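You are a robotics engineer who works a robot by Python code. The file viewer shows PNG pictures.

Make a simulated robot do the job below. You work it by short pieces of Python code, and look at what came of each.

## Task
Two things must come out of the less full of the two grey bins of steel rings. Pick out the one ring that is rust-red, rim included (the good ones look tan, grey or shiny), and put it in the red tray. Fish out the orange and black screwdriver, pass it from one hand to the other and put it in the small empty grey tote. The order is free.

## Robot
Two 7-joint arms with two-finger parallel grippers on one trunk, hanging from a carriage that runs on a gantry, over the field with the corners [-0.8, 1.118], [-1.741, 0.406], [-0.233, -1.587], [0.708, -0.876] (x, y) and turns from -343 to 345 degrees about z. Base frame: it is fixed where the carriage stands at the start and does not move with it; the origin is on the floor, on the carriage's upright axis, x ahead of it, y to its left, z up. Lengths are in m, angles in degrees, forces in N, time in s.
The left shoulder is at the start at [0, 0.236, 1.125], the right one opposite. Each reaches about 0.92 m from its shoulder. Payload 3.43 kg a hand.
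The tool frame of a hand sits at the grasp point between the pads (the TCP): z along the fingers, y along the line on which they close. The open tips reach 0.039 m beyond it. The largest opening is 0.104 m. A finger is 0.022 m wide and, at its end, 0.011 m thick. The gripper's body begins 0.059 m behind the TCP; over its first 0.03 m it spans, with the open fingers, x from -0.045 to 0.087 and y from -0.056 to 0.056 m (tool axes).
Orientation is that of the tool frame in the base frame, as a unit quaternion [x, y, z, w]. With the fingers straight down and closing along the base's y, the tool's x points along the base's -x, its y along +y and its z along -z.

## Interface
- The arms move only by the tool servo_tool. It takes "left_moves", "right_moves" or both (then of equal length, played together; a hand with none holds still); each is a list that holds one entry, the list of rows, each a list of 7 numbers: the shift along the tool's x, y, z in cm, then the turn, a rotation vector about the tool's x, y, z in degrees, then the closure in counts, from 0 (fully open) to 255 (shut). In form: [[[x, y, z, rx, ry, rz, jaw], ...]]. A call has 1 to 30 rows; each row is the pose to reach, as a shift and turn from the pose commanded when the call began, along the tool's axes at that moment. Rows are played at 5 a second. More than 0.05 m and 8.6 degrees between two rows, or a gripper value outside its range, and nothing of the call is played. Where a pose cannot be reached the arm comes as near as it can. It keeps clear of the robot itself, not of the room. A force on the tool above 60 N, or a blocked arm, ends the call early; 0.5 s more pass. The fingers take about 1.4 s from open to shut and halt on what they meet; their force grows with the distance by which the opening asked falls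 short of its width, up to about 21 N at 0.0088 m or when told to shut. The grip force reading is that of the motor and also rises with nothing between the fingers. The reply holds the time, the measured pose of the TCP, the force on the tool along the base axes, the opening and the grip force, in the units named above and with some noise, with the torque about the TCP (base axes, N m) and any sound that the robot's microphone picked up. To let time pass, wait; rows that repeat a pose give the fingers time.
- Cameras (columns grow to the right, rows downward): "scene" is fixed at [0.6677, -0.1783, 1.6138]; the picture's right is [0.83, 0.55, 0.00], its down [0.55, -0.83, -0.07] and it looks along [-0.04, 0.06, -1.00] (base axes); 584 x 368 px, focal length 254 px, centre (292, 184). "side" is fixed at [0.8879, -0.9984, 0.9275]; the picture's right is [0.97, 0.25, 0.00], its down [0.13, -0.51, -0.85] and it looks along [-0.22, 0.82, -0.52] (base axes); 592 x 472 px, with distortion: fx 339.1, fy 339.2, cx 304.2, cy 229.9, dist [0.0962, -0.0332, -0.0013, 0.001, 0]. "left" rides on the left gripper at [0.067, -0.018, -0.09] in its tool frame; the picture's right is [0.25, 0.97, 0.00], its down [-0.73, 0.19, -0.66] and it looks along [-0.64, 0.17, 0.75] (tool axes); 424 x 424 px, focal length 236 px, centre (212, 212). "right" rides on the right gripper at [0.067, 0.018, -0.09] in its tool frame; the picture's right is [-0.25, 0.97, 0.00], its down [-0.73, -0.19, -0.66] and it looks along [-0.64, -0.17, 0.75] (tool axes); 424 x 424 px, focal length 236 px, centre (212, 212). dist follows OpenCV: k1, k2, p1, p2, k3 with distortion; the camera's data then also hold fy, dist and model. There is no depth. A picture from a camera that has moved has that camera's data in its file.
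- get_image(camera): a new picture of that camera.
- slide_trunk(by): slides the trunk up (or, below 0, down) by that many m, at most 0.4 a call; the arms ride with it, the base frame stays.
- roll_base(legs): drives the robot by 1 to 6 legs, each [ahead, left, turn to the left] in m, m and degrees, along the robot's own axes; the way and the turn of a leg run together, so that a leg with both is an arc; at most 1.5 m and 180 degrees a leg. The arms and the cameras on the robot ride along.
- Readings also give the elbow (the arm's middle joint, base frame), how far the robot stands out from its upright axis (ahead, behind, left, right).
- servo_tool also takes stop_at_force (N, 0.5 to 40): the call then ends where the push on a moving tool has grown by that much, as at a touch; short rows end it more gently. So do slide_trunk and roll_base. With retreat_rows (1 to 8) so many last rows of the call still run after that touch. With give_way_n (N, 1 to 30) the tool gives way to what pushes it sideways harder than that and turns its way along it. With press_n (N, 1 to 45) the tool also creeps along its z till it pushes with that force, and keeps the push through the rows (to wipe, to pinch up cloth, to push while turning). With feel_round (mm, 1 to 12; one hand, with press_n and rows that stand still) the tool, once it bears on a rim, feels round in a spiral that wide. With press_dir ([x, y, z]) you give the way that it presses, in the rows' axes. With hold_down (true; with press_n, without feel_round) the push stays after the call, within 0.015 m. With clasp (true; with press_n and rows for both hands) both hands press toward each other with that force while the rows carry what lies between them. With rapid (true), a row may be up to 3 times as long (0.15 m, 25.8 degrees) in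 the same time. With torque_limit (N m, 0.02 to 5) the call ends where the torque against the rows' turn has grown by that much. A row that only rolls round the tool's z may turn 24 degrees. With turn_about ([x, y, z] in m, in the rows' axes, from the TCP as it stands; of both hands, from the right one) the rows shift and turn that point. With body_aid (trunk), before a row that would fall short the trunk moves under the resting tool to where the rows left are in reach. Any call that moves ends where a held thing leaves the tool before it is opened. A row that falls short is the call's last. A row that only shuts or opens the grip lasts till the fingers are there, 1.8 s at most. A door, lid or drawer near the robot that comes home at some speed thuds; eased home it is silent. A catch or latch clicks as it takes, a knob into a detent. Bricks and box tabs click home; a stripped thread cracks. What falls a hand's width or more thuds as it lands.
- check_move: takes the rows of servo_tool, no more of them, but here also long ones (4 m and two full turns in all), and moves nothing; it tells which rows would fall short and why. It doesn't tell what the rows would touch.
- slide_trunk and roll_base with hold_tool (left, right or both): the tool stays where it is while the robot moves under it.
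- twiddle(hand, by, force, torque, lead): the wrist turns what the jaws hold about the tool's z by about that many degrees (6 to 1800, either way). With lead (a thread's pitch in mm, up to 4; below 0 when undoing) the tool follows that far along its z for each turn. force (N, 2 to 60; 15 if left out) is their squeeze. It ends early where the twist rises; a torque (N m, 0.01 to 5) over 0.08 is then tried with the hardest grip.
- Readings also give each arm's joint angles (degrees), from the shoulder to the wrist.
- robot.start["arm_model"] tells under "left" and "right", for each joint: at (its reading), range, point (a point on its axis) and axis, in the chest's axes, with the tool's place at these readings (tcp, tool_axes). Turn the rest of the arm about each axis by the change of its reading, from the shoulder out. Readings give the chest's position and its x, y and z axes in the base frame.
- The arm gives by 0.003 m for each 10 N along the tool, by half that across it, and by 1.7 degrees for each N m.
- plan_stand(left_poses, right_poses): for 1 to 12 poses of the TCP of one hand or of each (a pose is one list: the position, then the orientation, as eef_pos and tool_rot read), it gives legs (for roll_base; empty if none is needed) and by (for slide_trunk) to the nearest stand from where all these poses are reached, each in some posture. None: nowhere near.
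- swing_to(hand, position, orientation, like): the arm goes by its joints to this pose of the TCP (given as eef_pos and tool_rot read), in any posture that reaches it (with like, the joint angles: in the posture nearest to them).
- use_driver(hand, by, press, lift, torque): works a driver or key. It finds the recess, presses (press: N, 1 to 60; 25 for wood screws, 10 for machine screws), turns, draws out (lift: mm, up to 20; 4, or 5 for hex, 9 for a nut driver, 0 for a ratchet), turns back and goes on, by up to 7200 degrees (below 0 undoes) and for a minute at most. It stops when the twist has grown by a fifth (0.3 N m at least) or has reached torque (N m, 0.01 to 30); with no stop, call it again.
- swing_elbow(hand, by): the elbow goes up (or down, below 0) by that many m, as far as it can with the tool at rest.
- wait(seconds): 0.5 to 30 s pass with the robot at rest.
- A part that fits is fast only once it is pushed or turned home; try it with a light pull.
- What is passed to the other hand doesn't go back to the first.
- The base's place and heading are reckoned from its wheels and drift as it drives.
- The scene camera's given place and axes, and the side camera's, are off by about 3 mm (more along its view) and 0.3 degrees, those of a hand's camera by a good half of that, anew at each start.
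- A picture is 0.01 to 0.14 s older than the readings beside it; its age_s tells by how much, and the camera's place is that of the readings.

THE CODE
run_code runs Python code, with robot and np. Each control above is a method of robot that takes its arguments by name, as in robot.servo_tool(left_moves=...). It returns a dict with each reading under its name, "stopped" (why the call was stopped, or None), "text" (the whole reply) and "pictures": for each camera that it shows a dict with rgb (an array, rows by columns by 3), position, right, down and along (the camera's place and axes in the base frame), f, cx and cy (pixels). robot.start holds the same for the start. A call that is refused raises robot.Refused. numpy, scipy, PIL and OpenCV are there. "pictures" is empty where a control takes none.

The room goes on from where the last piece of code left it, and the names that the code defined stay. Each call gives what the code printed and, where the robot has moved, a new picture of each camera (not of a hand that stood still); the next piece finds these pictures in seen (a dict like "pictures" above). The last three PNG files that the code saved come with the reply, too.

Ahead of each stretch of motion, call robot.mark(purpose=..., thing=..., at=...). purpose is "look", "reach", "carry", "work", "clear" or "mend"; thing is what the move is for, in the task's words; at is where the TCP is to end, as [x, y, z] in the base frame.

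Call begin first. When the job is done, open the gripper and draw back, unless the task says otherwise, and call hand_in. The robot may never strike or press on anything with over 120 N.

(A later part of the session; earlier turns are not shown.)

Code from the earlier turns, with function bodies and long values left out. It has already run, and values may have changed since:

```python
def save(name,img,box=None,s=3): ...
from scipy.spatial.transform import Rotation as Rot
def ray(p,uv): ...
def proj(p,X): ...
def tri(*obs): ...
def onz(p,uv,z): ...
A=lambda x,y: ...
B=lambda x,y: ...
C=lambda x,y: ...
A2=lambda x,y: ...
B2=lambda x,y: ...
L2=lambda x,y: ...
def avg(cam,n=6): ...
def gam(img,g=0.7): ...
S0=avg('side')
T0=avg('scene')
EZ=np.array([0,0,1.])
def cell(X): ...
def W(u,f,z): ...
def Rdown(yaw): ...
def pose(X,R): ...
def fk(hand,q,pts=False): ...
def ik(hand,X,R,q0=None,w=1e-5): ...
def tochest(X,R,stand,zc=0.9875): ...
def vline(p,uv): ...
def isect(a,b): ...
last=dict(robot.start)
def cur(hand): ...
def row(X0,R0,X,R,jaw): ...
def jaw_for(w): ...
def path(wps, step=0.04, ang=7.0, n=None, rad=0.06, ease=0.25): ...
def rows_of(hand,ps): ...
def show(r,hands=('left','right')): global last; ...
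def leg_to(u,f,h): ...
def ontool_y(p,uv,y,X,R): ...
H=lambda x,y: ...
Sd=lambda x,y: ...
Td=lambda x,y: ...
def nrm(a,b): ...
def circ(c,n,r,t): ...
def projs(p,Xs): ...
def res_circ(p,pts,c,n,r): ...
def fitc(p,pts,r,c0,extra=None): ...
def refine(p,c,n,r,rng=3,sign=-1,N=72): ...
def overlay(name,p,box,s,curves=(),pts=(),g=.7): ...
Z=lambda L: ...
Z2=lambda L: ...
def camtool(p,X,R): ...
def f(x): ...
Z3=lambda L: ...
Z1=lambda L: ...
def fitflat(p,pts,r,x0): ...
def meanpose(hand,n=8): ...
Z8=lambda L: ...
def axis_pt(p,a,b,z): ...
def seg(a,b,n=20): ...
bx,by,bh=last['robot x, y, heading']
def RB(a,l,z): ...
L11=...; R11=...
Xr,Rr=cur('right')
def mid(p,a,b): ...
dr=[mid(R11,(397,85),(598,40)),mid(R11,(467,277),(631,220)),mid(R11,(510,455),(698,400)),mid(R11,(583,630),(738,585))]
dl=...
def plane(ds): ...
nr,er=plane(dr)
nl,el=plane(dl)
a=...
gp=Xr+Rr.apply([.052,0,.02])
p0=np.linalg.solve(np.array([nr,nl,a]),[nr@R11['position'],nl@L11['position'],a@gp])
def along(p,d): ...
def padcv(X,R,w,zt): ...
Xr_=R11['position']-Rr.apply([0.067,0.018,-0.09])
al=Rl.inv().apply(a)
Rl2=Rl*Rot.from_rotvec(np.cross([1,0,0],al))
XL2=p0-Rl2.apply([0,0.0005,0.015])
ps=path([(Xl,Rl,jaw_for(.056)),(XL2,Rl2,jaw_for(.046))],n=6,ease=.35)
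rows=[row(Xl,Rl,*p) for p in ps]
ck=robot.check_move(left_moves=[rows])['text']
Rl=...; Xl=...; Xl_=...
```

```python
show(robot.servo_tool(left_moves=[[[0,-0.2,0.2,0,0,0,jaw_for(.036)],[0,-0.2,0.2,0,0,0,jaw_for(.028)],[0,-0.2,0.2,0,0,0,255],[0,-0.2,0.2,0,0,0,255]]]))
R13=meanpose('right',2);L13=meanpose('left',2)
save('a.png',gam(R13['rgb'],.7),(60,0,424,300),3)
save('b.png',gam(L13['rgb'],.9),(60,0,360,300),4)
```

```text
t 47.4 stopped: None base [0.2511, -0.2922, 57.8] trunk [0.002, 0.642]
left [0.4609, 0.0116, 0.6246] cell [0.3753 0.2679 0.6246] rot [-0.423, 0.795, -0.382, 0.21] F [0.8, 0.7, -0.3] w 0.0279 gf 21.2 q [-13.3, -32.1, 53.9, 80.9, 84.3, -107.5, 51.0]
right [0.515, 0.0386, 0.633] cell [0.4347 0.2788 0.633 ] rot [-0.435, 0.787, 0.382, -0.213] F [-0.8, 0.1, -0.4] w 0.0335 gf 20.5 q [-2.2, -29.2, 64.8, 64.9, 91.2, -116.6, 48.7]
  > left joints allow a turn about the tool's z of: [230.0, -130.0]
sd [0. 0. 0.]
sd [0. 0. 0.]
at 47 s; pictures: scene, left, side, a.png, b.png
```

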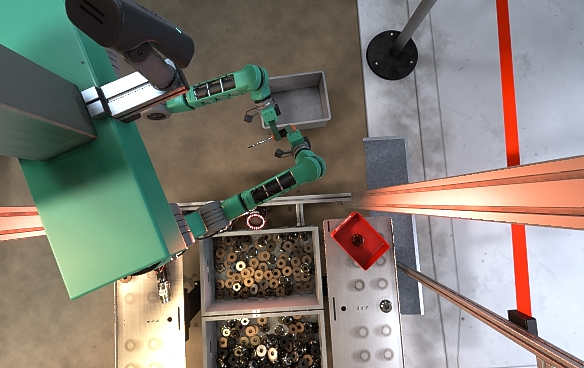

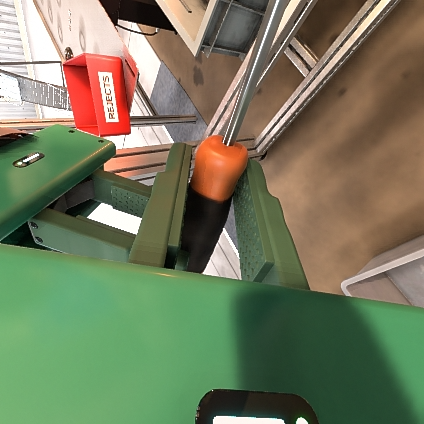

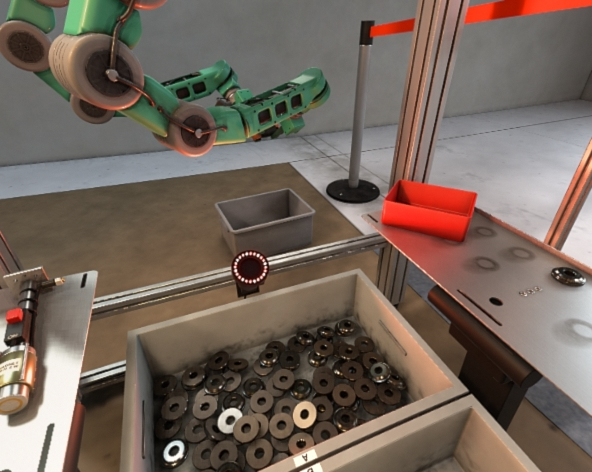

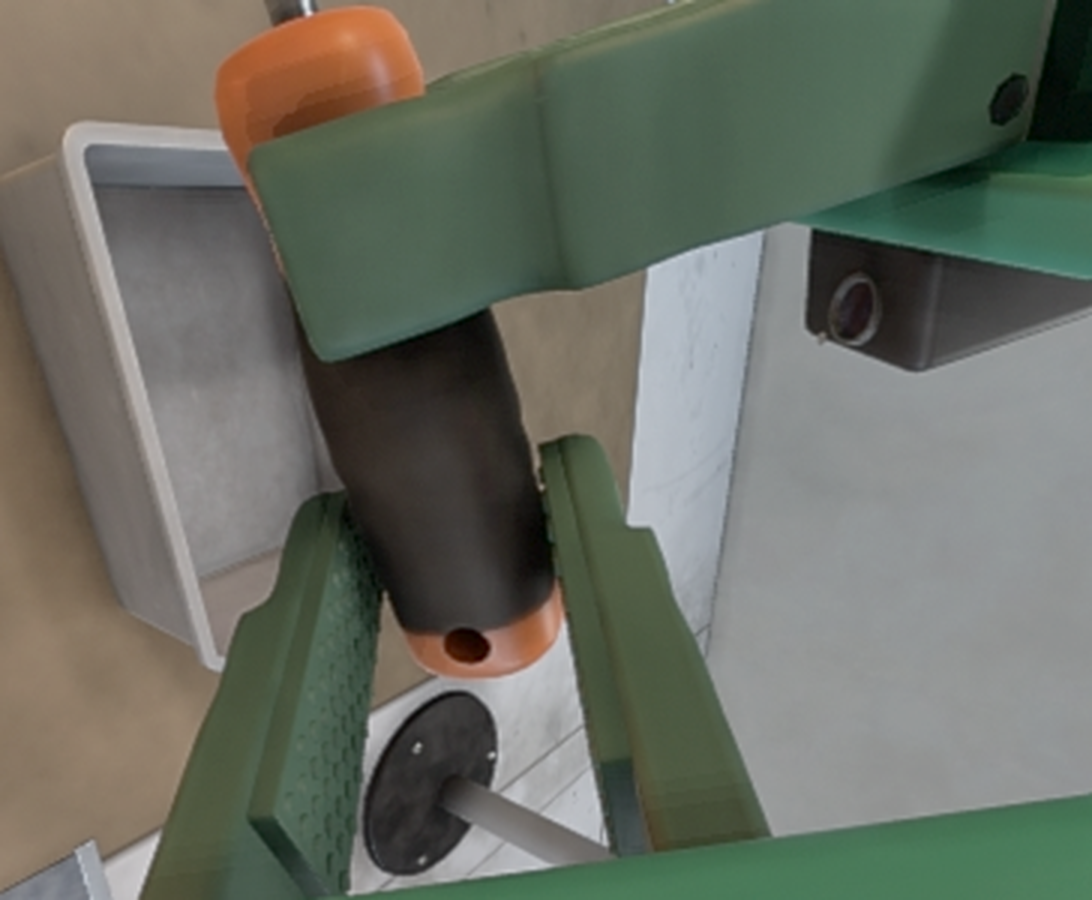

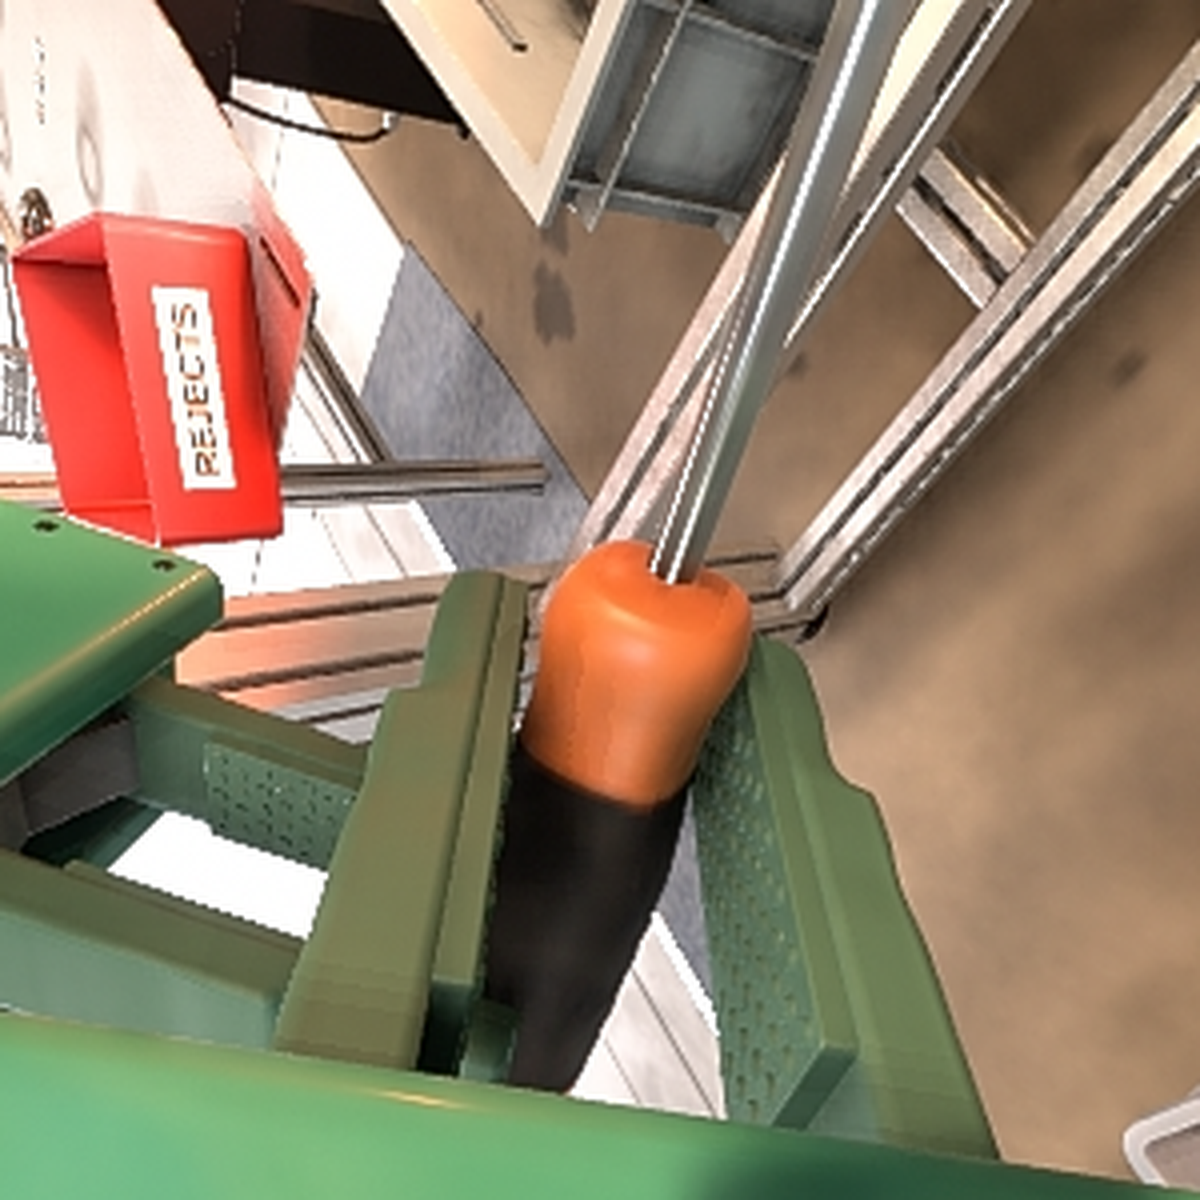

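```python
tc=[(0.1083,0.2984),(0.3964,0.5569),(0.5868,0.3443),(0.2966,0.0858)]
print([cell(list(t)+[0.18]) for t in tc])
print('in hand frame',cell(onz(R11,(247/3,122/3),.18)),cell(onz(R11,(385/3,668/3),.18)))
T13=avg('scene',2)
for z in (1.2,1.25,1.3):
    print(z,[ (Rot.from_euler('z',-bh,degrees=True).apply(onz(T13,uv,z)-[bx,by,0])).round(3) for uv in ((70,298),(170,253))])
Xl,Rl=cur('left');Xr,Rr=cur('right')
park=(RB(0.34,-0.22,0.72),Rdown(bh))
for stand in [(0.03,0.06,-25),(0.03,0.03,-33),(0.03,0.0,-43)]:
  for yaw in (-53,-23,7,-83):
    x,r=tochest(W(.385,-.035,.09),Rdown(yaw),stand,0.9855);q,e=ik('left',x,r,[55,10,0,25,30,-30,0]);_,_,ps=fk('left',q,True)
    print(stand,yaw,x,q.round(0),round(e,4),round(np.linalg.norm(ps[5]-ps[1]),4))
```

```text
[array([ 0.266 , -0.1733,  0.18  ]), array([ 0.6516, -0.2067,  0.18  ]), array([0.6759, 0.0777, 0.18  ]), array([0.2886, 0.1098, 0.18  ])]
in hand frame [0.2816 0.1099 0.18  ] [0.6676 0.0888 0.18  ]
1.2 [array([-0.063, -0.285,  1.2  ]), array([ 0.107, -0.285,  1.2  ])]
1.25 [array([-0.017, -0.285,  1.25 ]), array([ 0.133, -0.286,  1.25 ])]
1.3 [array([ 0.029, -0.286,  1.3  ]), array([ 0.158, -0.287,  1.3  ])]
(0.03, 0.06, -25) -53 [ 0.083   0.358  -0.8955] [ 56.  -2.  -3.  31.   8. -30. -76.] 0.0 0.6968
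(0.03, 0.06, -25) -23 [ 0.083   0.358  -0.8955] [ 56.  -2.  -2.  31.   8. -30. -46.] 0.0 0.6968
(0.03, 0.06, -25) 7 [ 0.083   0.358  -0.8955] [ 56.  -3.  -2.  30.   8. -30. -16.] 0.0 0.6968
(0.03, 0.06, -25) -83 [ 0.083   0.358  -0.8955] [  56.   -2.   -4.   32.    8.  -30. -106.] 0.0 0.6968
(0.03, 0.03, -33) -53 [ 0.0606  0.3558 -0.8955] [ 63.  -5.  -2.  34.   8. -30. -75.] 0.0 0.6941
(0.03, 0.03, -33) -23 [ 0.0606  0.3558 -0.8955] [ 63.  -5.  -2.  34.   8. -30. -45.] 0.0 0.6941
(0.03, 0.03, -33) 7 [ 0.0606  0.3558 -0.8955] [ 63.  -5.  -1.  33.   8. -30. -16.] 0.0 0.6941
(0.03, 0.03, -33) -83 [ 0.0606  0.3558 -0.8955] [  63.   -5.   -3.   34.    8.  -30. -105.] 0.0 0.6941
(0.03, 0.0, -43) -53 [ 0.0274  0.3557 -0.8955] [ 77.  -7.  -2.  35.   8. -30. -79.] 0.0 0.692
(0.03, 0.0, -43) -23 [ 0.0274  0.3557 -0.8955] [ 77.  -7.  -2.  35.   8. -30. -49.] 0.0 0.692
(0.03, 0.0, -43) 7 [ 0.0274  0.3557 -0.8955] [ 77.  -7.  -1.  34.   8. -30. -19.] 0.0 0.692
(0.03, 0.0, -43) -83 [ 0.0274  0.3557 -0.8955] [  77.   -7.   -3.   36.    8.  -30. -109.] 0.0 0.692
at 47 s; pictures: none, as the robot has not moved
```

```python
Xl,Rl=cur('left');Xr,Rr=cur('right')
robot.mark(purpose='clear',thing='orange and black screwdriver (right hand lets go)',at=[float(v) for v in Xr-Rr.apply([0,0,.05])])
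jo=jaw_for(.056)
rows=[[0,0,0,0,0,0,jo]]*3+[[0,0,-0.6,0,0,0,jo],[0,0,-2.2,0,0,0,jo],[0,0,-4,0,0,0,jo],[0,0,-5,0,0,0,jo]]
show(robot.servo_tool(right_moves=[rows]))
R14=meanpose('right',2);L14=meanpose('left',2)
save('b.png',np.hstack([gam(L13['rgb'],.9)[0:300,100:340],gam(L14['rgb'],.9)[0:300,100:340]]),None,3)
```

```text
t 49.9 stopped: None base [0.2511, -0.2922, 57.8] trunk [0.002, 0.642]
left [0.4607, 0.0111, 0.6243] cell [0.3748 0.2681 0.6243] rot [-0.422, 0.795, -0.381, 0.21] F [-0.5, 0.7, -0.1] w 0.0279 gf 21.2 q [-13.3, -32.2, 53.9, 80.9, 84.3, -107.4, 50.9]
right [0.5481, 0.0159, 0.6645] cell [0.4475 0.3168 0.6645] rot [-0.434, 0.787, 0.384, -0.212] F [0.3, 0.0, 0.5] w 0.0552 gf 0.0 q [3.2, -31.0, 69.7, 65.1, 97.7, -125.9, 53.4]
  > right joints allow a turn about the tool's z of: [130.0, -240.0]
sd [0. 0. 0.]
sd [0. 0. 0.]
at 50 s; pictures: scene, right, side, b.png
```

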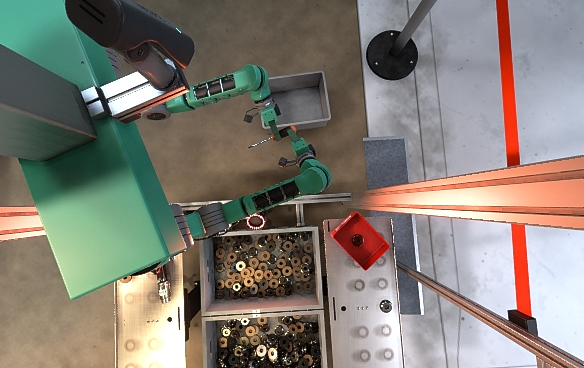

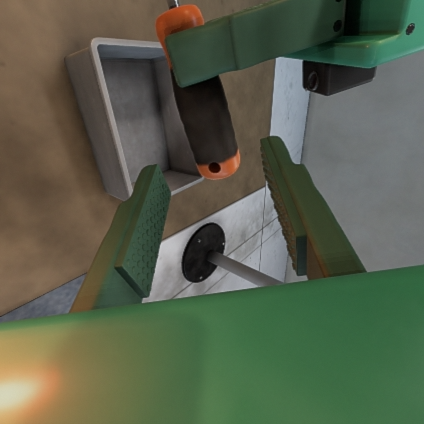

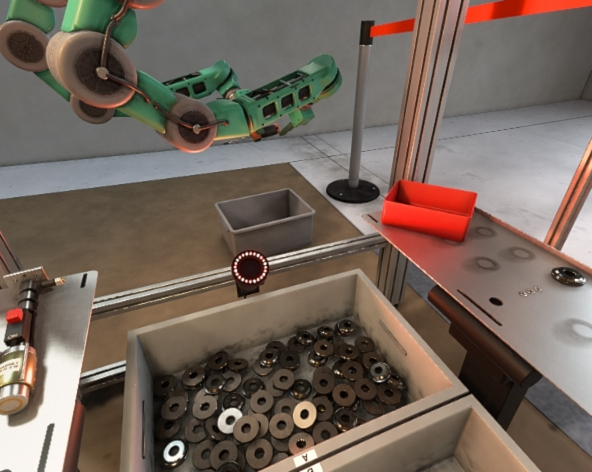

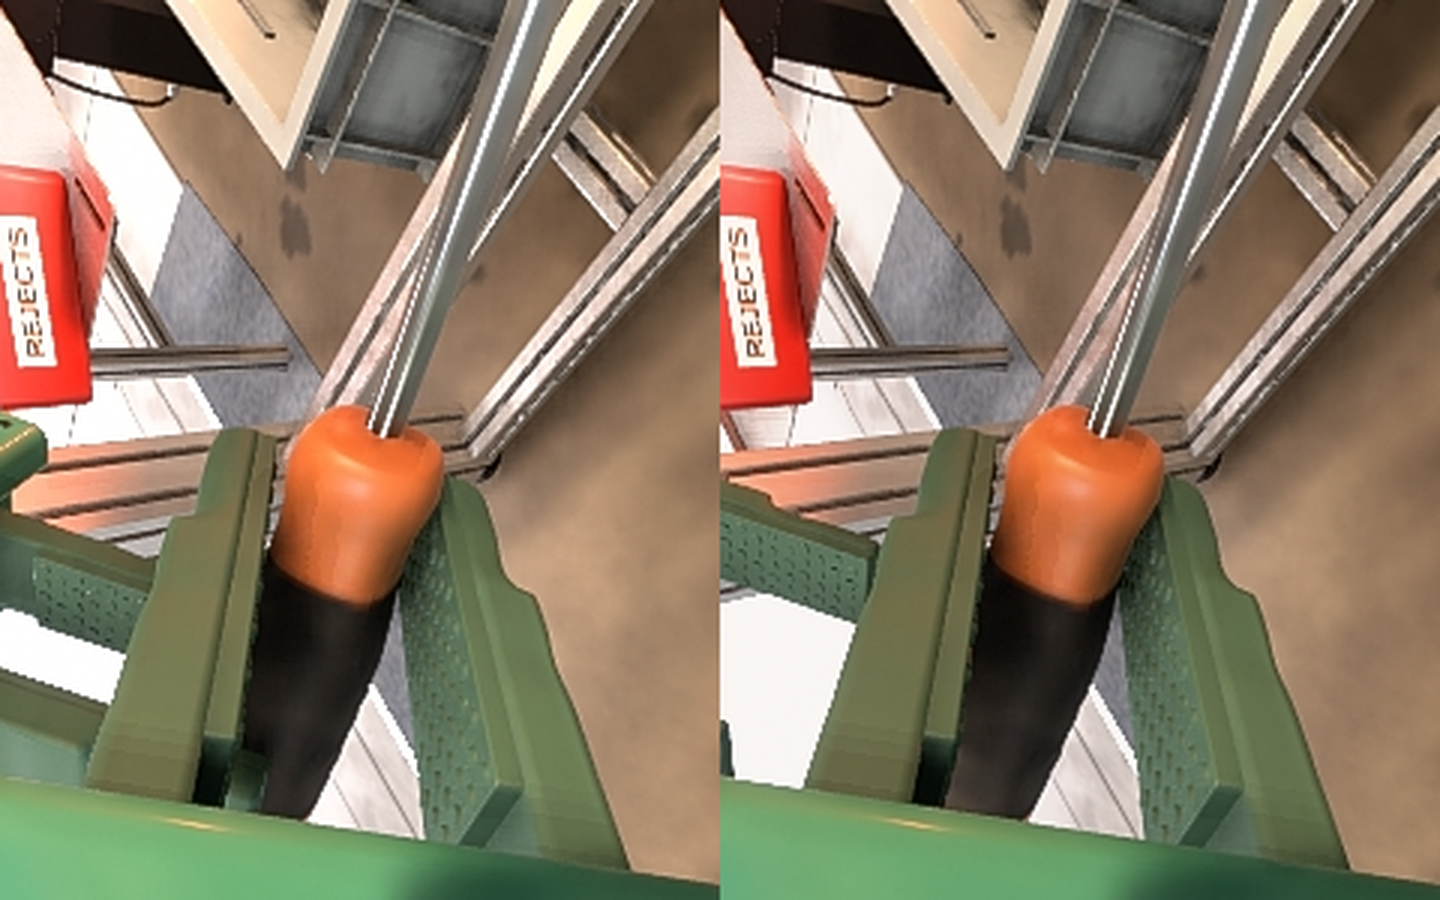

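```python
Xl,Rl=cur('left');Xr,Rr=cur('right')
stand=(0.03,0.04,-30)
def emu(X,R):
    x,r=tochest(X,R,stand,0);return RB(*x),Rot.from_euler('z',bh,degrees=True)*r
carry=(RB(0.28,0.25,0.53),Rdown(bh-20));park=(RB(0.36,-0.22,0.70),Rdown(bh))
for zb in (0.09,0.085,0.08,0.075):
    lp=[carry+(255,)]+[emu(W(.386,-.029,z),Rdown(-90))+(255,) for z in (.32,.2,.12,.1,zb)]
    rp=[park+(0,)]*len(lp)
    print(zb,robot.check_move(left_moves=[rows_of('left',lp)],right_moves=[rows_of('right',rp)])['text'])
# clearance of the drive against the left post
pts=np.array([(-.13,-.29,0),(.15,-.29,0),(-.15,-.236,.08),(0,-.236,.095),(.36,-.22,.1),(.15,-.23,.08),(-.13,.29,0)])
def clear(legs):
    x,y,h=last['robot x, y, heading'];m=9;umax=-9
    for a_,l_,t_ in legs:
        for i in range(100):
            r=np.radians(h+t_/200);x+=(a_*np.cos(r)-l_*np.sin(r))/100;y+=(a_*np.sin(r)+l_*np.cos(r))/100;h+=t_/100
            umax=max(umax,cell([x,y,0])[0])
            for px,py,rr_ in pts:
                c=cell(np.array([x,y,0])+Rot.from_euler('z',h,degrees=True).apply([px,py,0]))
                m=min(m,np.hypot(max(c[0]+.227,-.31-c[0],0),max(.513-c[1],c[1]-.592,0))-rr_)
    return m,umax,cell([x,y,0]),h
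def legs2(mid,end):
    global last
    keep=last;l1=leg_to(*mid);last=dict(keep);last['robot x, y, heading']=list(W(mid[0],mid[1],0)[:2])+[mid[2]];l2=leg_to(*end);last=keep;return [l1,l2]
for fm in (0.2,0.15,0.1): print(fm,legs2((0.028,fm,bh),stand),clear(legs2((0.028,fm,bh),stand)))
```

```text
0.09 every row is in reach
0.085 every row is in reach
0.08 every row is in reach
0.075 every row is in reach
0.2 [[0.06846867981065, 0.17130877824386267, 0.0], [-0.06721741016073883, 0.16353644968721143, -87.8]] (np.float64(0.058538544615321056), np.float64(0.030000019568859542), array([0.03, 0.04, 0.  ]), -30.00000000000001)
0.15 [[0.08625665517350624, 0.2180376551027218, 0.0], [-0.04557653661540875, 0.11270182007927447, -87.8]] (np.float64(0.09420009738544412), np.float64(0.03000001956885833), array([0.03, 0.04, 0.  ]), -30.00000000000001)
0.1 [[0.10404463053636248, 0.26476653196158095, 0.0], [-0.023935663070078637, 0.06186719047133754, -87.8]] (np.float64(0.10320234614402857), np.float64(0.030000019568859046), array([0.03, 0.04, 0.  ]), -30.00000000000001)
at 50 s; pictures: scene, side
```

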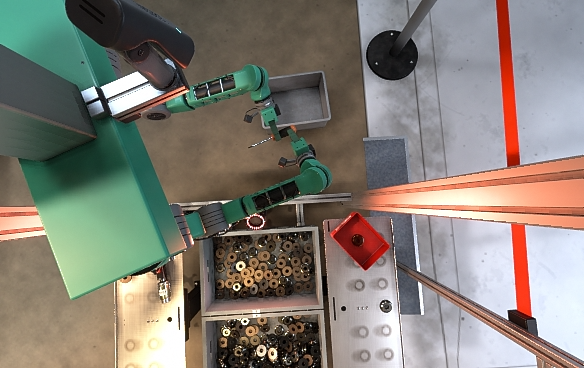

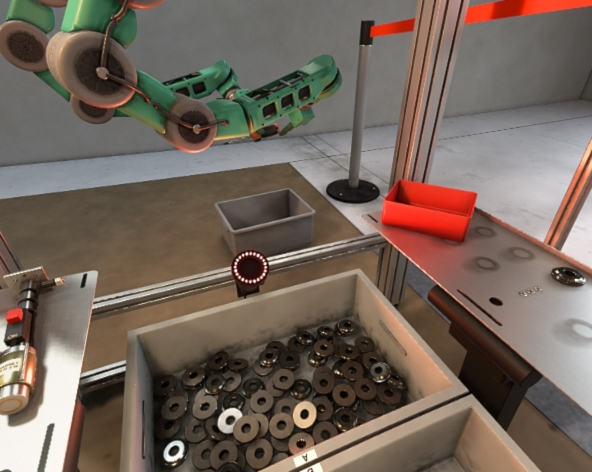

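```python
robot.mark(purpose='carry',thing='orange and black screwdriver',at=[float(v) for v in W(.386,-.029,.08)])
N=13
lp=path([(Xl,Rl,255),carry+(255,)],n=N,ease=.3);rp=path([(Xr,Rr,jo),park+(0,)],n=N,ease=.3)
lr,rr=rows_of('left',lp),rows_of('right',rp)
ck=robot.check_move(left_moves=[lr],right_moves=[rr])['text'];print(ck)
if 'every row' in ck:
    show(robot.servo_tool(left_moves=[lr],right_moves=[rr]))
    if not last['stopped'] and last['left_grip_width']>0.022:
        show(robot.roll_base(legs=legs2((0.028,0.14,bh),stand)))
        print(cell(list(last['robot x, y, heading'][:2])+[0]))
        L15=meanpose('left',2)
```

```text
every row is in reach
t 53.0 stopped: None base [0.2512, -0.2922, 57.8] trunk [0.002, 0.642]
left [0.1907, 0.0765, 0.5281] cell [0.1984 0.0535 0.5281] rot [-0.325, 0.946, -0.002, 0.0] F [0.6, 0.4, 1.0] w 0.0279 gf 20.5 q [1.9, -48.4, 44.3, 104.5, 44.0, -125.1, 22.1]
right [0.6303, -0.1044, 0.6984] cell [0.4409 0.4624 0.6984] rot [-0.484, 0.875, 0.0, 0.002] F [-0.8, -0.4, -0.5] w 0.1034 gf 0.1 q [-2.2, -47.9, 86.4, 79.0, 71.0, -160.6, 73.3]
  > left joints allow a turn about the tool's z of: [200.0, -150.0]
  > right joints allow a turn about the tool's z of: [100.0, -240.0]
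t 58.6 stopped: None base [0.0453, -0.0149, -30.0] trunk [0.003, 0.643]
left [0.4094, 0.0561, 0.5287] cell [0.3609 0.2013 0.5287] rot [0.42, 0.907, -0.002, -0.001] F [0.3, 0.1, 0.3] w 0.0279 gf 20.8 q [1.8, -48.4, 44.3, 104.5, 44.0, -125.0, 22.2]
right [0.248, -0.3893, 0.6984] cell [-0.0359  0.4602  0.6984] rot [0.258, 0.966, -0.001, 0.001] F [0.0, 0.7, -0.6] w 0.1034 gf 0.0 q [-2.1, -47.9, 86.4, 78.9, 71.1, -160.6, 73.2]
[0.0272 0.0391 0.    ]
sd [0. 0. 0.]
at 59 s; pictures: scene, right, left, side
```

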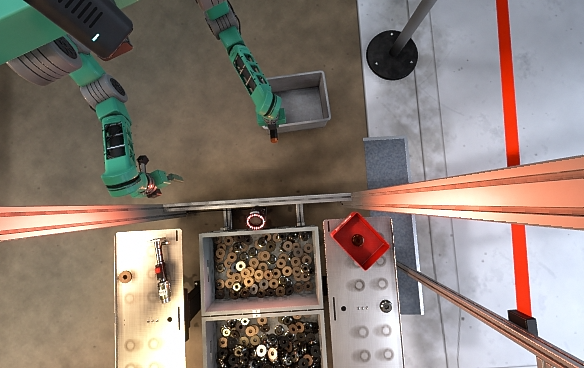

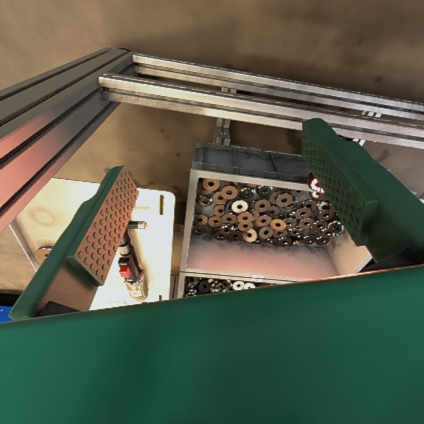

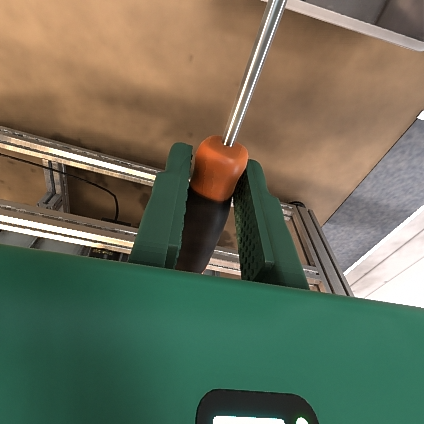

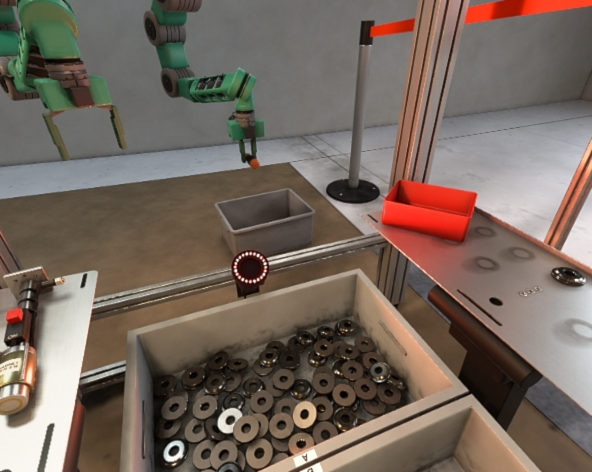

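```python
Xl,Rl=cur('left')
print('cap predicted',proj(seen['side'],Xl+Rl.apply([-.078,0,.013])),proj(seen['scene'],Xl+Rl.apply([-.078,0,.013])),'tote corner',cell(onz(L15,(423,51),.18)))
lp=path([(Xl,Rl,255),(W(.386,-.029,.37),Rdown(-88),255),(W(.386,-.029,.245),Rdown(-90),255)],rad=.12,step=.035)
lr=rows_of('left',lp);print(len(lr))
ck=robot.check_move(left_moves=[lr])['text'];print(ck)
if 'every row' in ck:
    show(robot.servo_tool(left_moves=[lr]),['left'])
    L16=meanpose('left',3);S16=avg('side',2)
    cv=[(np.array([list(t)+[0.18] for t in tc+tc[:1]]),(0,255,0))]
    cv=[(seg(np.array(list(tc[i])+[.18]),np.array(list(tc[(i+1)%4])+[.18]),40),(0,255,0)) for i in range(4)]
    cv=[(c[((c-L16['position'])@L16['along'])>0.02],col) for c,col in cv]
    overlay('a.png',L16,(0,0,424,320),3,[c for c in cv if len(c[0])>1],g=.9)
    save('b.png',gam(S16['rgb']),(190,110,340,270),7)
```

```text
cap predicted [255.7533 166.8777] [274.4631 142.8611] tote corner [0.6639 0.0831 0.18  ]
15
every row is in reach
t 61.9 stopped: None base [0.0453, -0.0148, -30.0] trunk [0.003, 0.643]
left [0.2922, 0.2574, 0.2429] cell [ 0.3882 -0.03    0.2429] rot [0.706, 0.708, 0.0, 0.002] F [-0.8, 0.0, 0.4] w 0.0276 gf 20.8 q [57.6, -35.6, 4.0, 88.2, 18.4, -66.4, -99.7]
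  > left joints allow a turn about the tool's z of: [70.0, -270.0]
sd [0. 0. 0.]
at 62 s; pictures: scene, left, side, a.png, b.png
```

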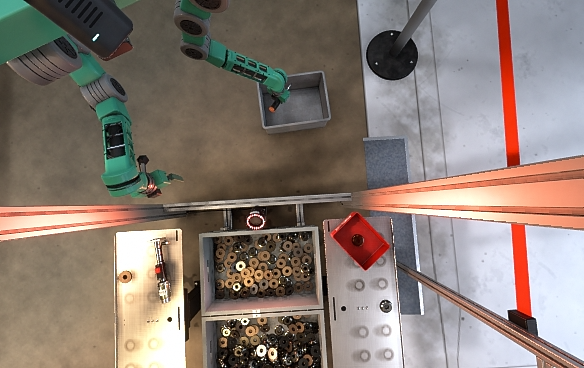

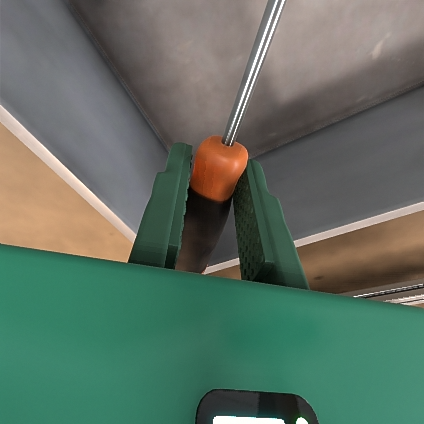

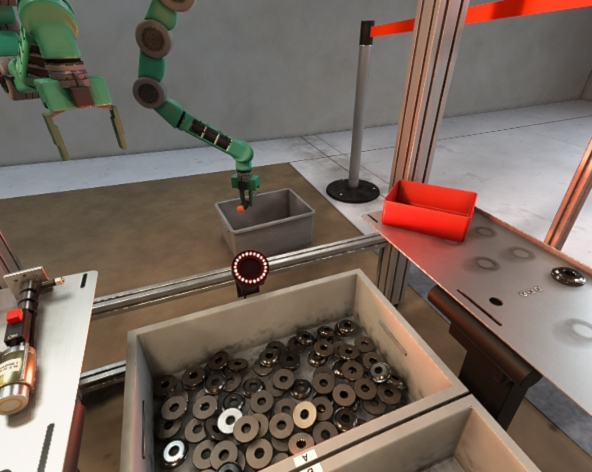

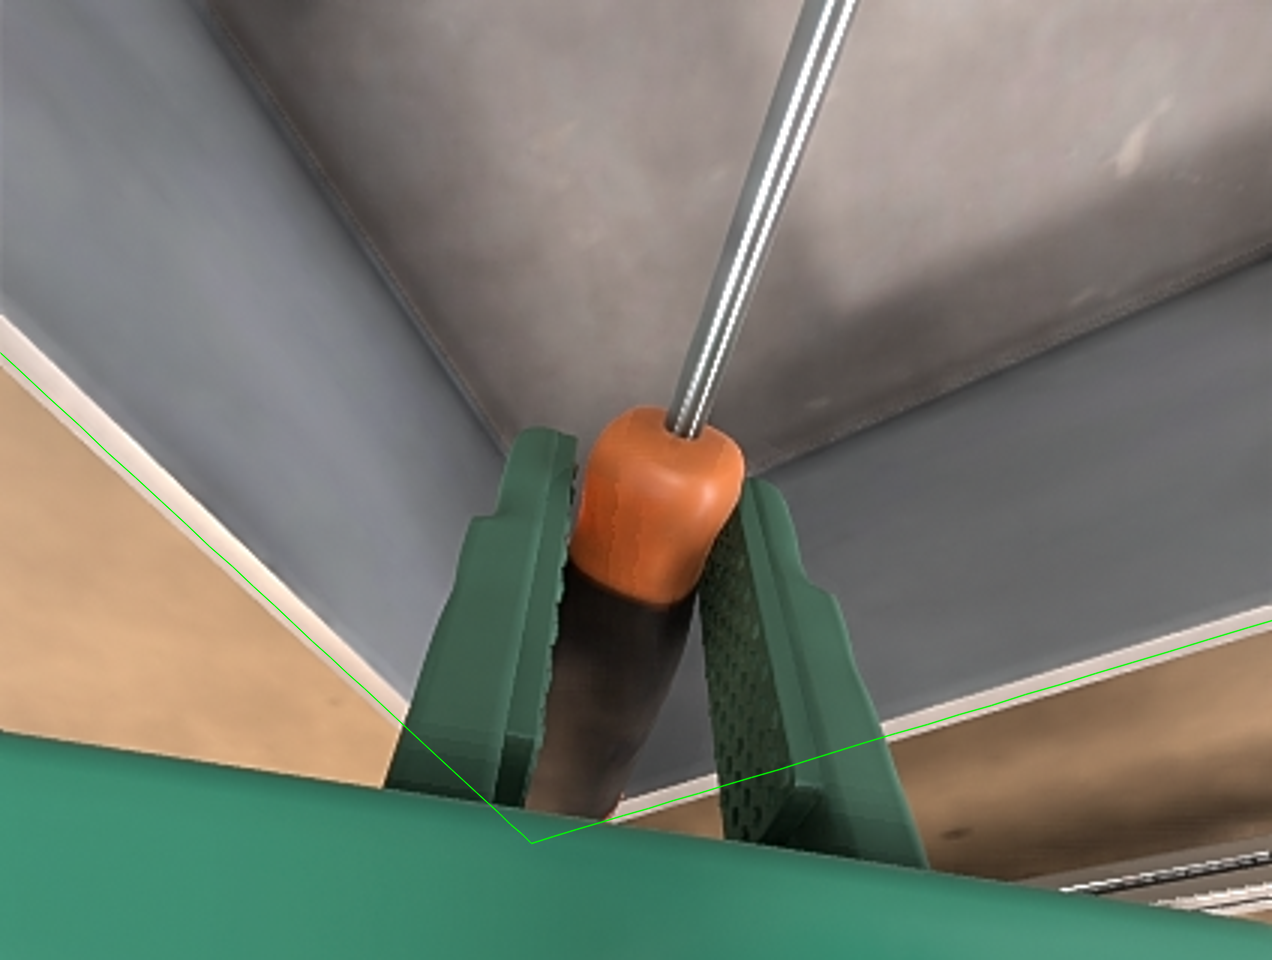

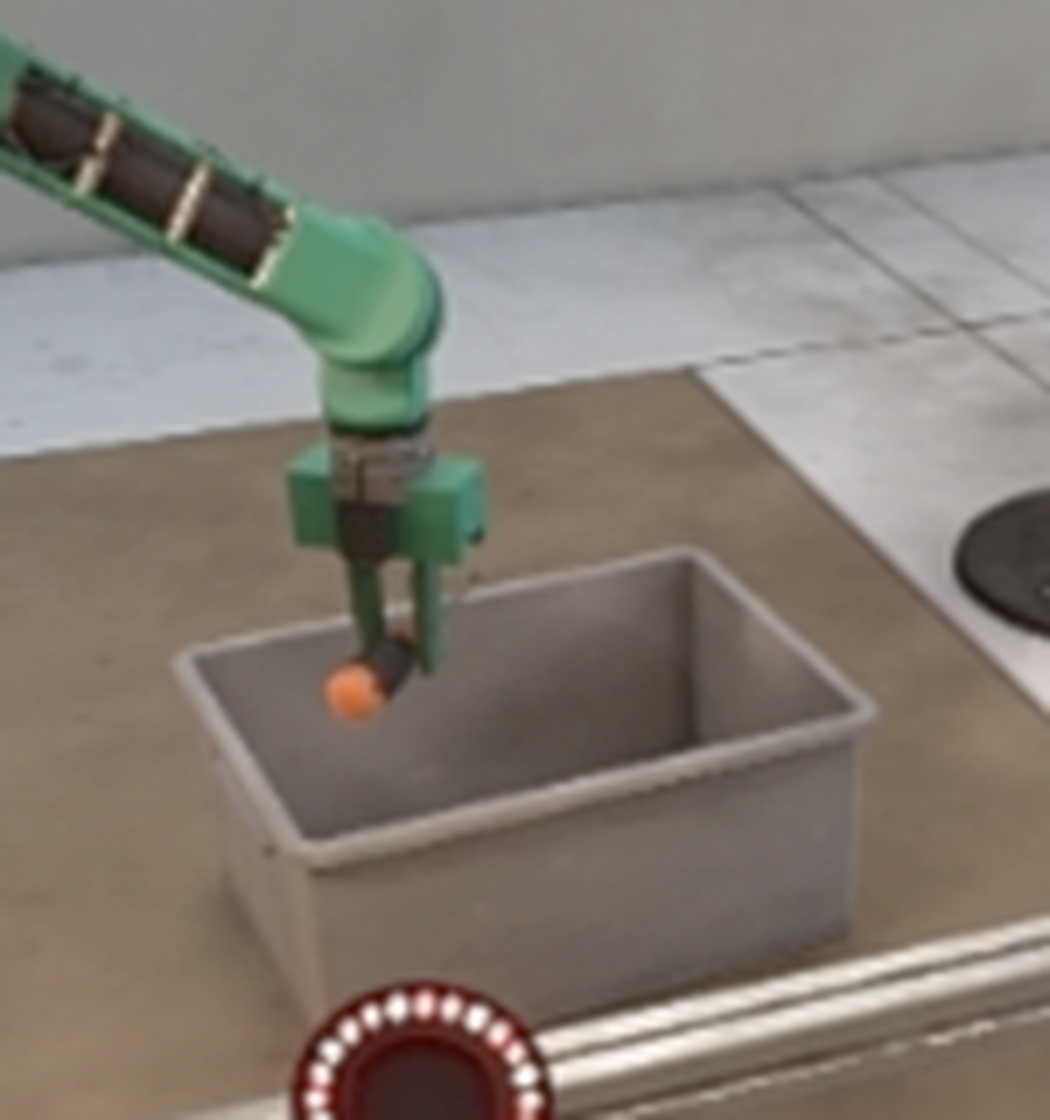

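```python
Xl,Rl=cur('left');bx,by,bh=last['robot x, y, heading'];stn=tuple(cell([bx,by,0])[:2])+(bh,)
print(last['chest position'])
for tilt in (0,8):
  Rb=Rot.from_rotvec(np.radians(tilt)*np.cross(-EZ,W(.87,-.49,0)))*Rdown(-90)
  for zb in (0.085,0.08,0.075,0.07,0.065,0.06):
    X=W(.382,-.029,zb);x,r=tochest(X,Rb,stn,last['chest position'][2]);q,e=ik('left',x,r,[55,0,0,25,10,-30,-110])
    print(tilt,zb,q.round(0),round(e,4),robot.check_move(left_moves=[rows_of('left',path([(Xl,Rl,255),(X,Rb,255)],n=10))])['text'])
```

```text
[0.0442, -0.0164, 0.9843]
0 0.085 [  57.   -3.   -0.   26.    7.  -27. -110.] 0.0 every row is in reach
0 0.08 [  57.    3.   -5.   22.    6.  -24. -111.] 0.0 every row is in reach
0 0.075 [  57.   11.  -13.   19.    5.  -20. -112.] 0.0025 left hand would fall short: row 10 (row 10: the arm is stretched; short by 0.003 m and 0.0 degrees; no clear posture reaches the last pose from here; with body_aid the robot looks for a place from which the rows are in reach)
0 0.07 [  57.   11.  -13.   19.    5.  -19. -112.] 0.0074 left hand would fall short: row 9, 10 (row 9: the arm is stretched; short by 0.004 m and 0.0 degrees; no clear posture reaches the last pose from here; with body_aid the robot looks for a place from which the rows are in reach)
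0 0.065 [  57.   11.  -13.   19.    5.  -19. -112.] 0.0122 left hand would fall short: row 9, 10 (row 9: the arm is stretched; short by 0.009 m and 0.0 degrees; no clear posture reaches the last pose from here; with body_aid the robot looks for a place from which the rows are in reach)
0 0.06 [  57.   11.  -13.   19.    5.  -19. -112.] 0.0171 left hand would fall short: row 9, 10 (row 9: the arm is stretched; short by 0.014 m and 0.0 degrees; no clear posture reaches the last pose from here; with body_aid the robot looks for a place from which the rows are in reach)
8 0.085 [ 48.  -4.  -3.  31. -13. -22. -85.] 0.0 every row is in reach
8 0.08 [ 48.   0.  -7.  28. -16. -19. -83.] 0.0 every row is in reach
8 0.075 [ 48.   9. -13.  19. -27. -14. -74.] 0.0007 every row is in reach
8 0.07 [ 48.  10. -13.  19. -28. -13. -74.] 0.0056 left hand would fall short: row 10 (row 10: the arm is stretched; short by 0.006 m and 0.0 degrees; no clear posture reaches the last pose from here; with body_aid the robot looks for a place from which the rows are in reach)
8 0.065 [ 48.   9. -13.  19. -28. -13. -74.] 0.0105 left hand would fall short: row 9, 10 (row 9: the arm is stretched; short by 0.007 m and 0.0 degrees; no clear posture reaches the last pose from here; with body_aid the robot looks for a place from which the rows are in reach)
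8 0.06 [ 48.   9. -13.  19. -28. -13. -75.] 0.0154 left hand would fall short: row 9, 10 (row 9: the arm is stretched; short by 0.012 m and 0.0 degrees; no clear posture reaches the last pose from here; with body_aid the robot looks for a place from which the rows are in reach)
at 62 s; pictures: scene, side
```

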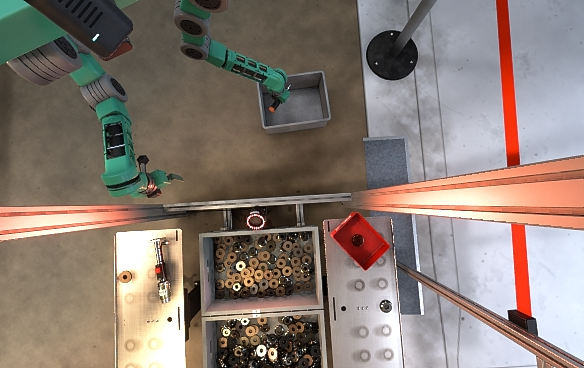

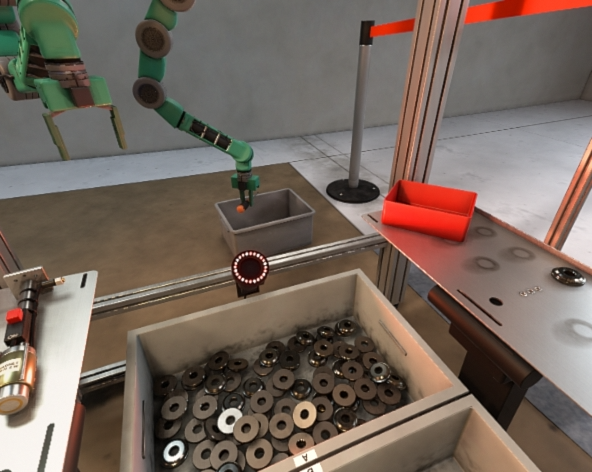

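```python
Rb=Rot.from_rotvec(np.radians(4)*np.cross(-EZ,W(.87,-.49,0)))*Rdown(-90)
lr=rows_of('left',path([(Xl,Rl,255),(W(.384,-.029,.0775),Rb,255)],n=12,ease=.4))
ck=robot.check_move(left_moves=[lr])['text'];print(ck)
if 'every row' in ck:
    show(robot.servo_tool(left_moves=[lr]),['left'])
    L17=meanpose('left',3)
    save('a.png',gam(L17['rgb'],.9),(0,0,424,320),3)
```

```text
every row is in reach
t 64.8 stopped: None base [0.0453, -0.0148, -30.0] trunk [0.003, 0.643]
left [0.2872, 0.2518, 0.0787] cell [ 0.3809 -0.0285  0.0787] rot [0.707, 0.707, 0.031, -0.015] F [0.3, -0.5, 0.3] w 0.0276 gf 20.7 q [51.4, 7.2, -13.1, 25.3, -5.5, -19.7, -96.7]
  > left joints allow a turn about the tool's z of: [80.0, -270.0]
sd [0. 0. 0.]
at 65 s; pictures: scene, left, side, a.png
```

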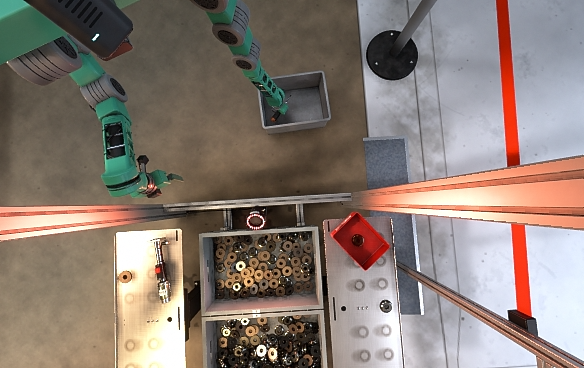

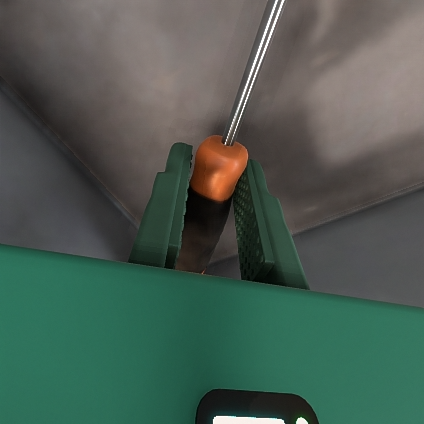

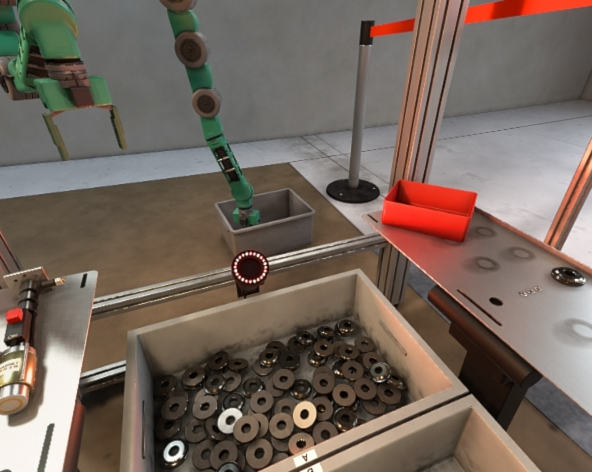

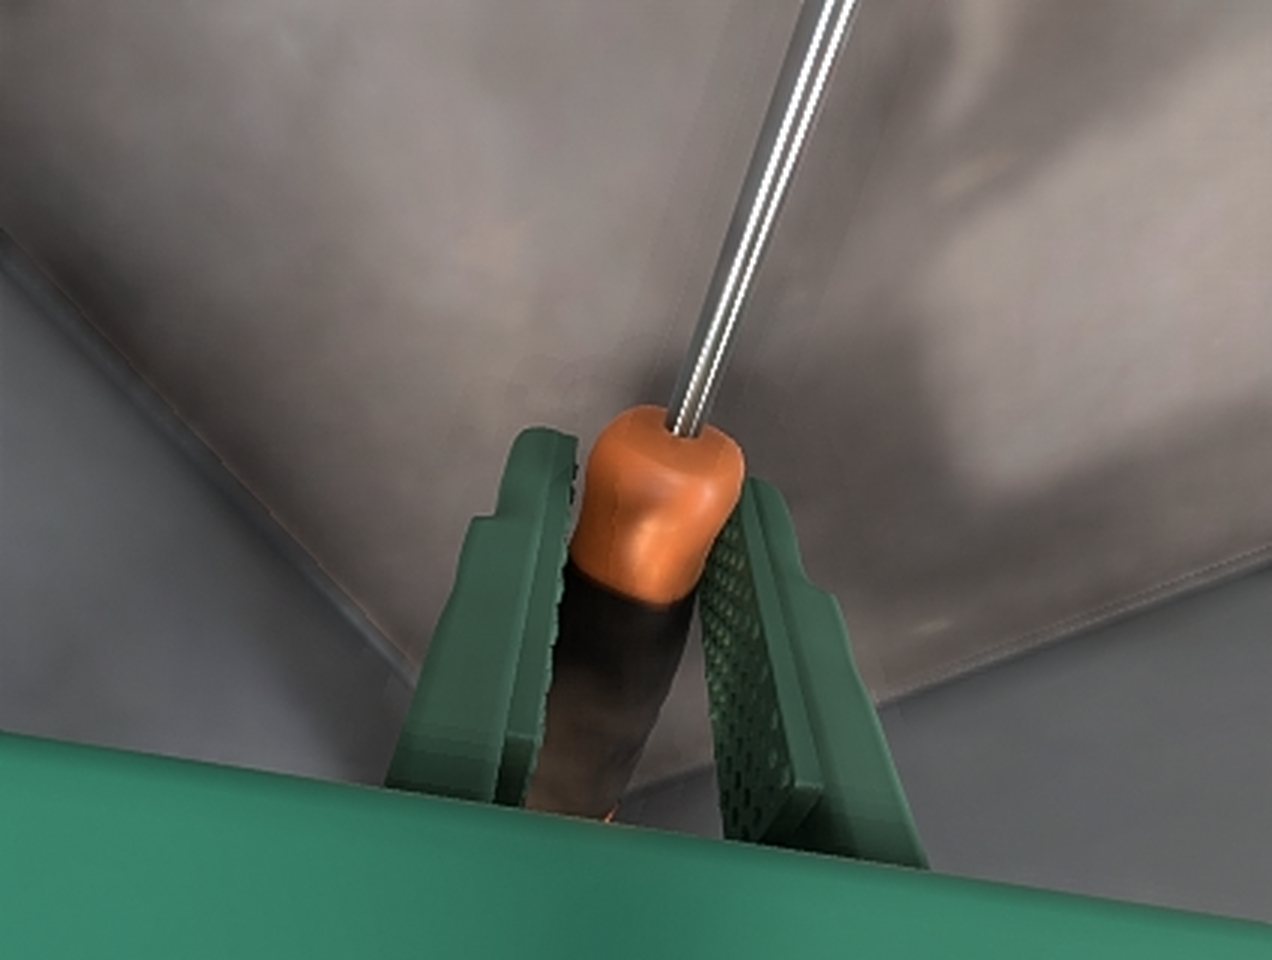

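```python
Xl,Rl=cur('left');end=W(.37,-.02,.42)
robot.mark(purpose='clear',thing='orange and black screwdriver',at=[float(v) for v in end])
show(robot.servo_tool(left_moves=[[[0,0,0,0,0,0,jaw_for(.030)],[0,0,0,0,0,0,jaw_for(.04)],[0,0,0,0,0,0,jaw_for(.052)]]]),['left'])
L18=meanpose('left',2);save('a.png',gam(L18['rgb'],.9),(0,0,424,320),2.5)
Xl,Rl=cur('left')
lp=path([(Xl,Rl,jaw_for(.052)),(W(.384,-.029,.24),Rdown(-90),jaw_for(.06)),(end,Rdown(-85),0)],ease=.3)
lr=rows_of('left',lp);ck=robot.check_move(left_moves=[lr])['text'];print(len(lr),ck)
if 'every row' in ck and last['left_grip_width']>.04:
    show(robot.servo_tool(left_moves=[lr]))
    L19=meanpose('left',3);T19=avg('scene',4);S19=avg('side',4)
    save('b.png',np.hstack([T0['rgb'][40:368,100:420],T19['rgb'][40:368,100:420]]),None,2.4)
    save('c.png',np.vstack([gam(S0['rgb'])[290:472,120:470],gam(S19['rgb'])[290:472,120:470]]),None,3.4)
```

```text
t 66.1 stopped: None base [0.0453, -0.0148, -30.0] trunk [0.003, 0.643]
left [0.2879, 0.2536, 0.0781] cell [ 0.3825 -0.0295  0.0781] rot [0.707, 0.707, 0.032, -0.015] F [0.6, 0.5, 0.9] w 0.0513 gf 0.2 q [51.6, 7.4, -13.1, 25.0, -5.6, -19.5, -96.9]
  > left joints allow a turn about the tool's z of: [80.0, -270.0]
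sd [0. 0. 0.]
13 every row is in reach
t 69.0 stopped: None base [0.0453, -0.0148, -30.0] trunk [0.003, 0.643]
left [0.2824, 0.2381, 0.4189] cell [ 0.3688 -0.0205  0.4189] rot [0.677, 0.736, 0.001, 0.0] F [-1.0, 0.9, -0.3] w 0.1037 gf 0.0 q [51.1, -55.2, 7.4, 124.8, 27.3, -91.7, -79.2]
right [0.2474, -0.3895, 0.6991] cell [-0.0365  0.46    0.6991] rot [0.258, 0.966, -0.001, 0.001] F [-0.2, -0.5, -0.4] w 0.1034 gf 0.1 q [-2.1, -47.9, 86.4, 78.9, 71.1, -160.6, 73.2]
  > left joints allow a turn about the tool's z of: [90.0, -250.0]
sd [0. 0. 0.]
at 69 s; pictures: scene, left, side, a.png, b.png, c.png
```

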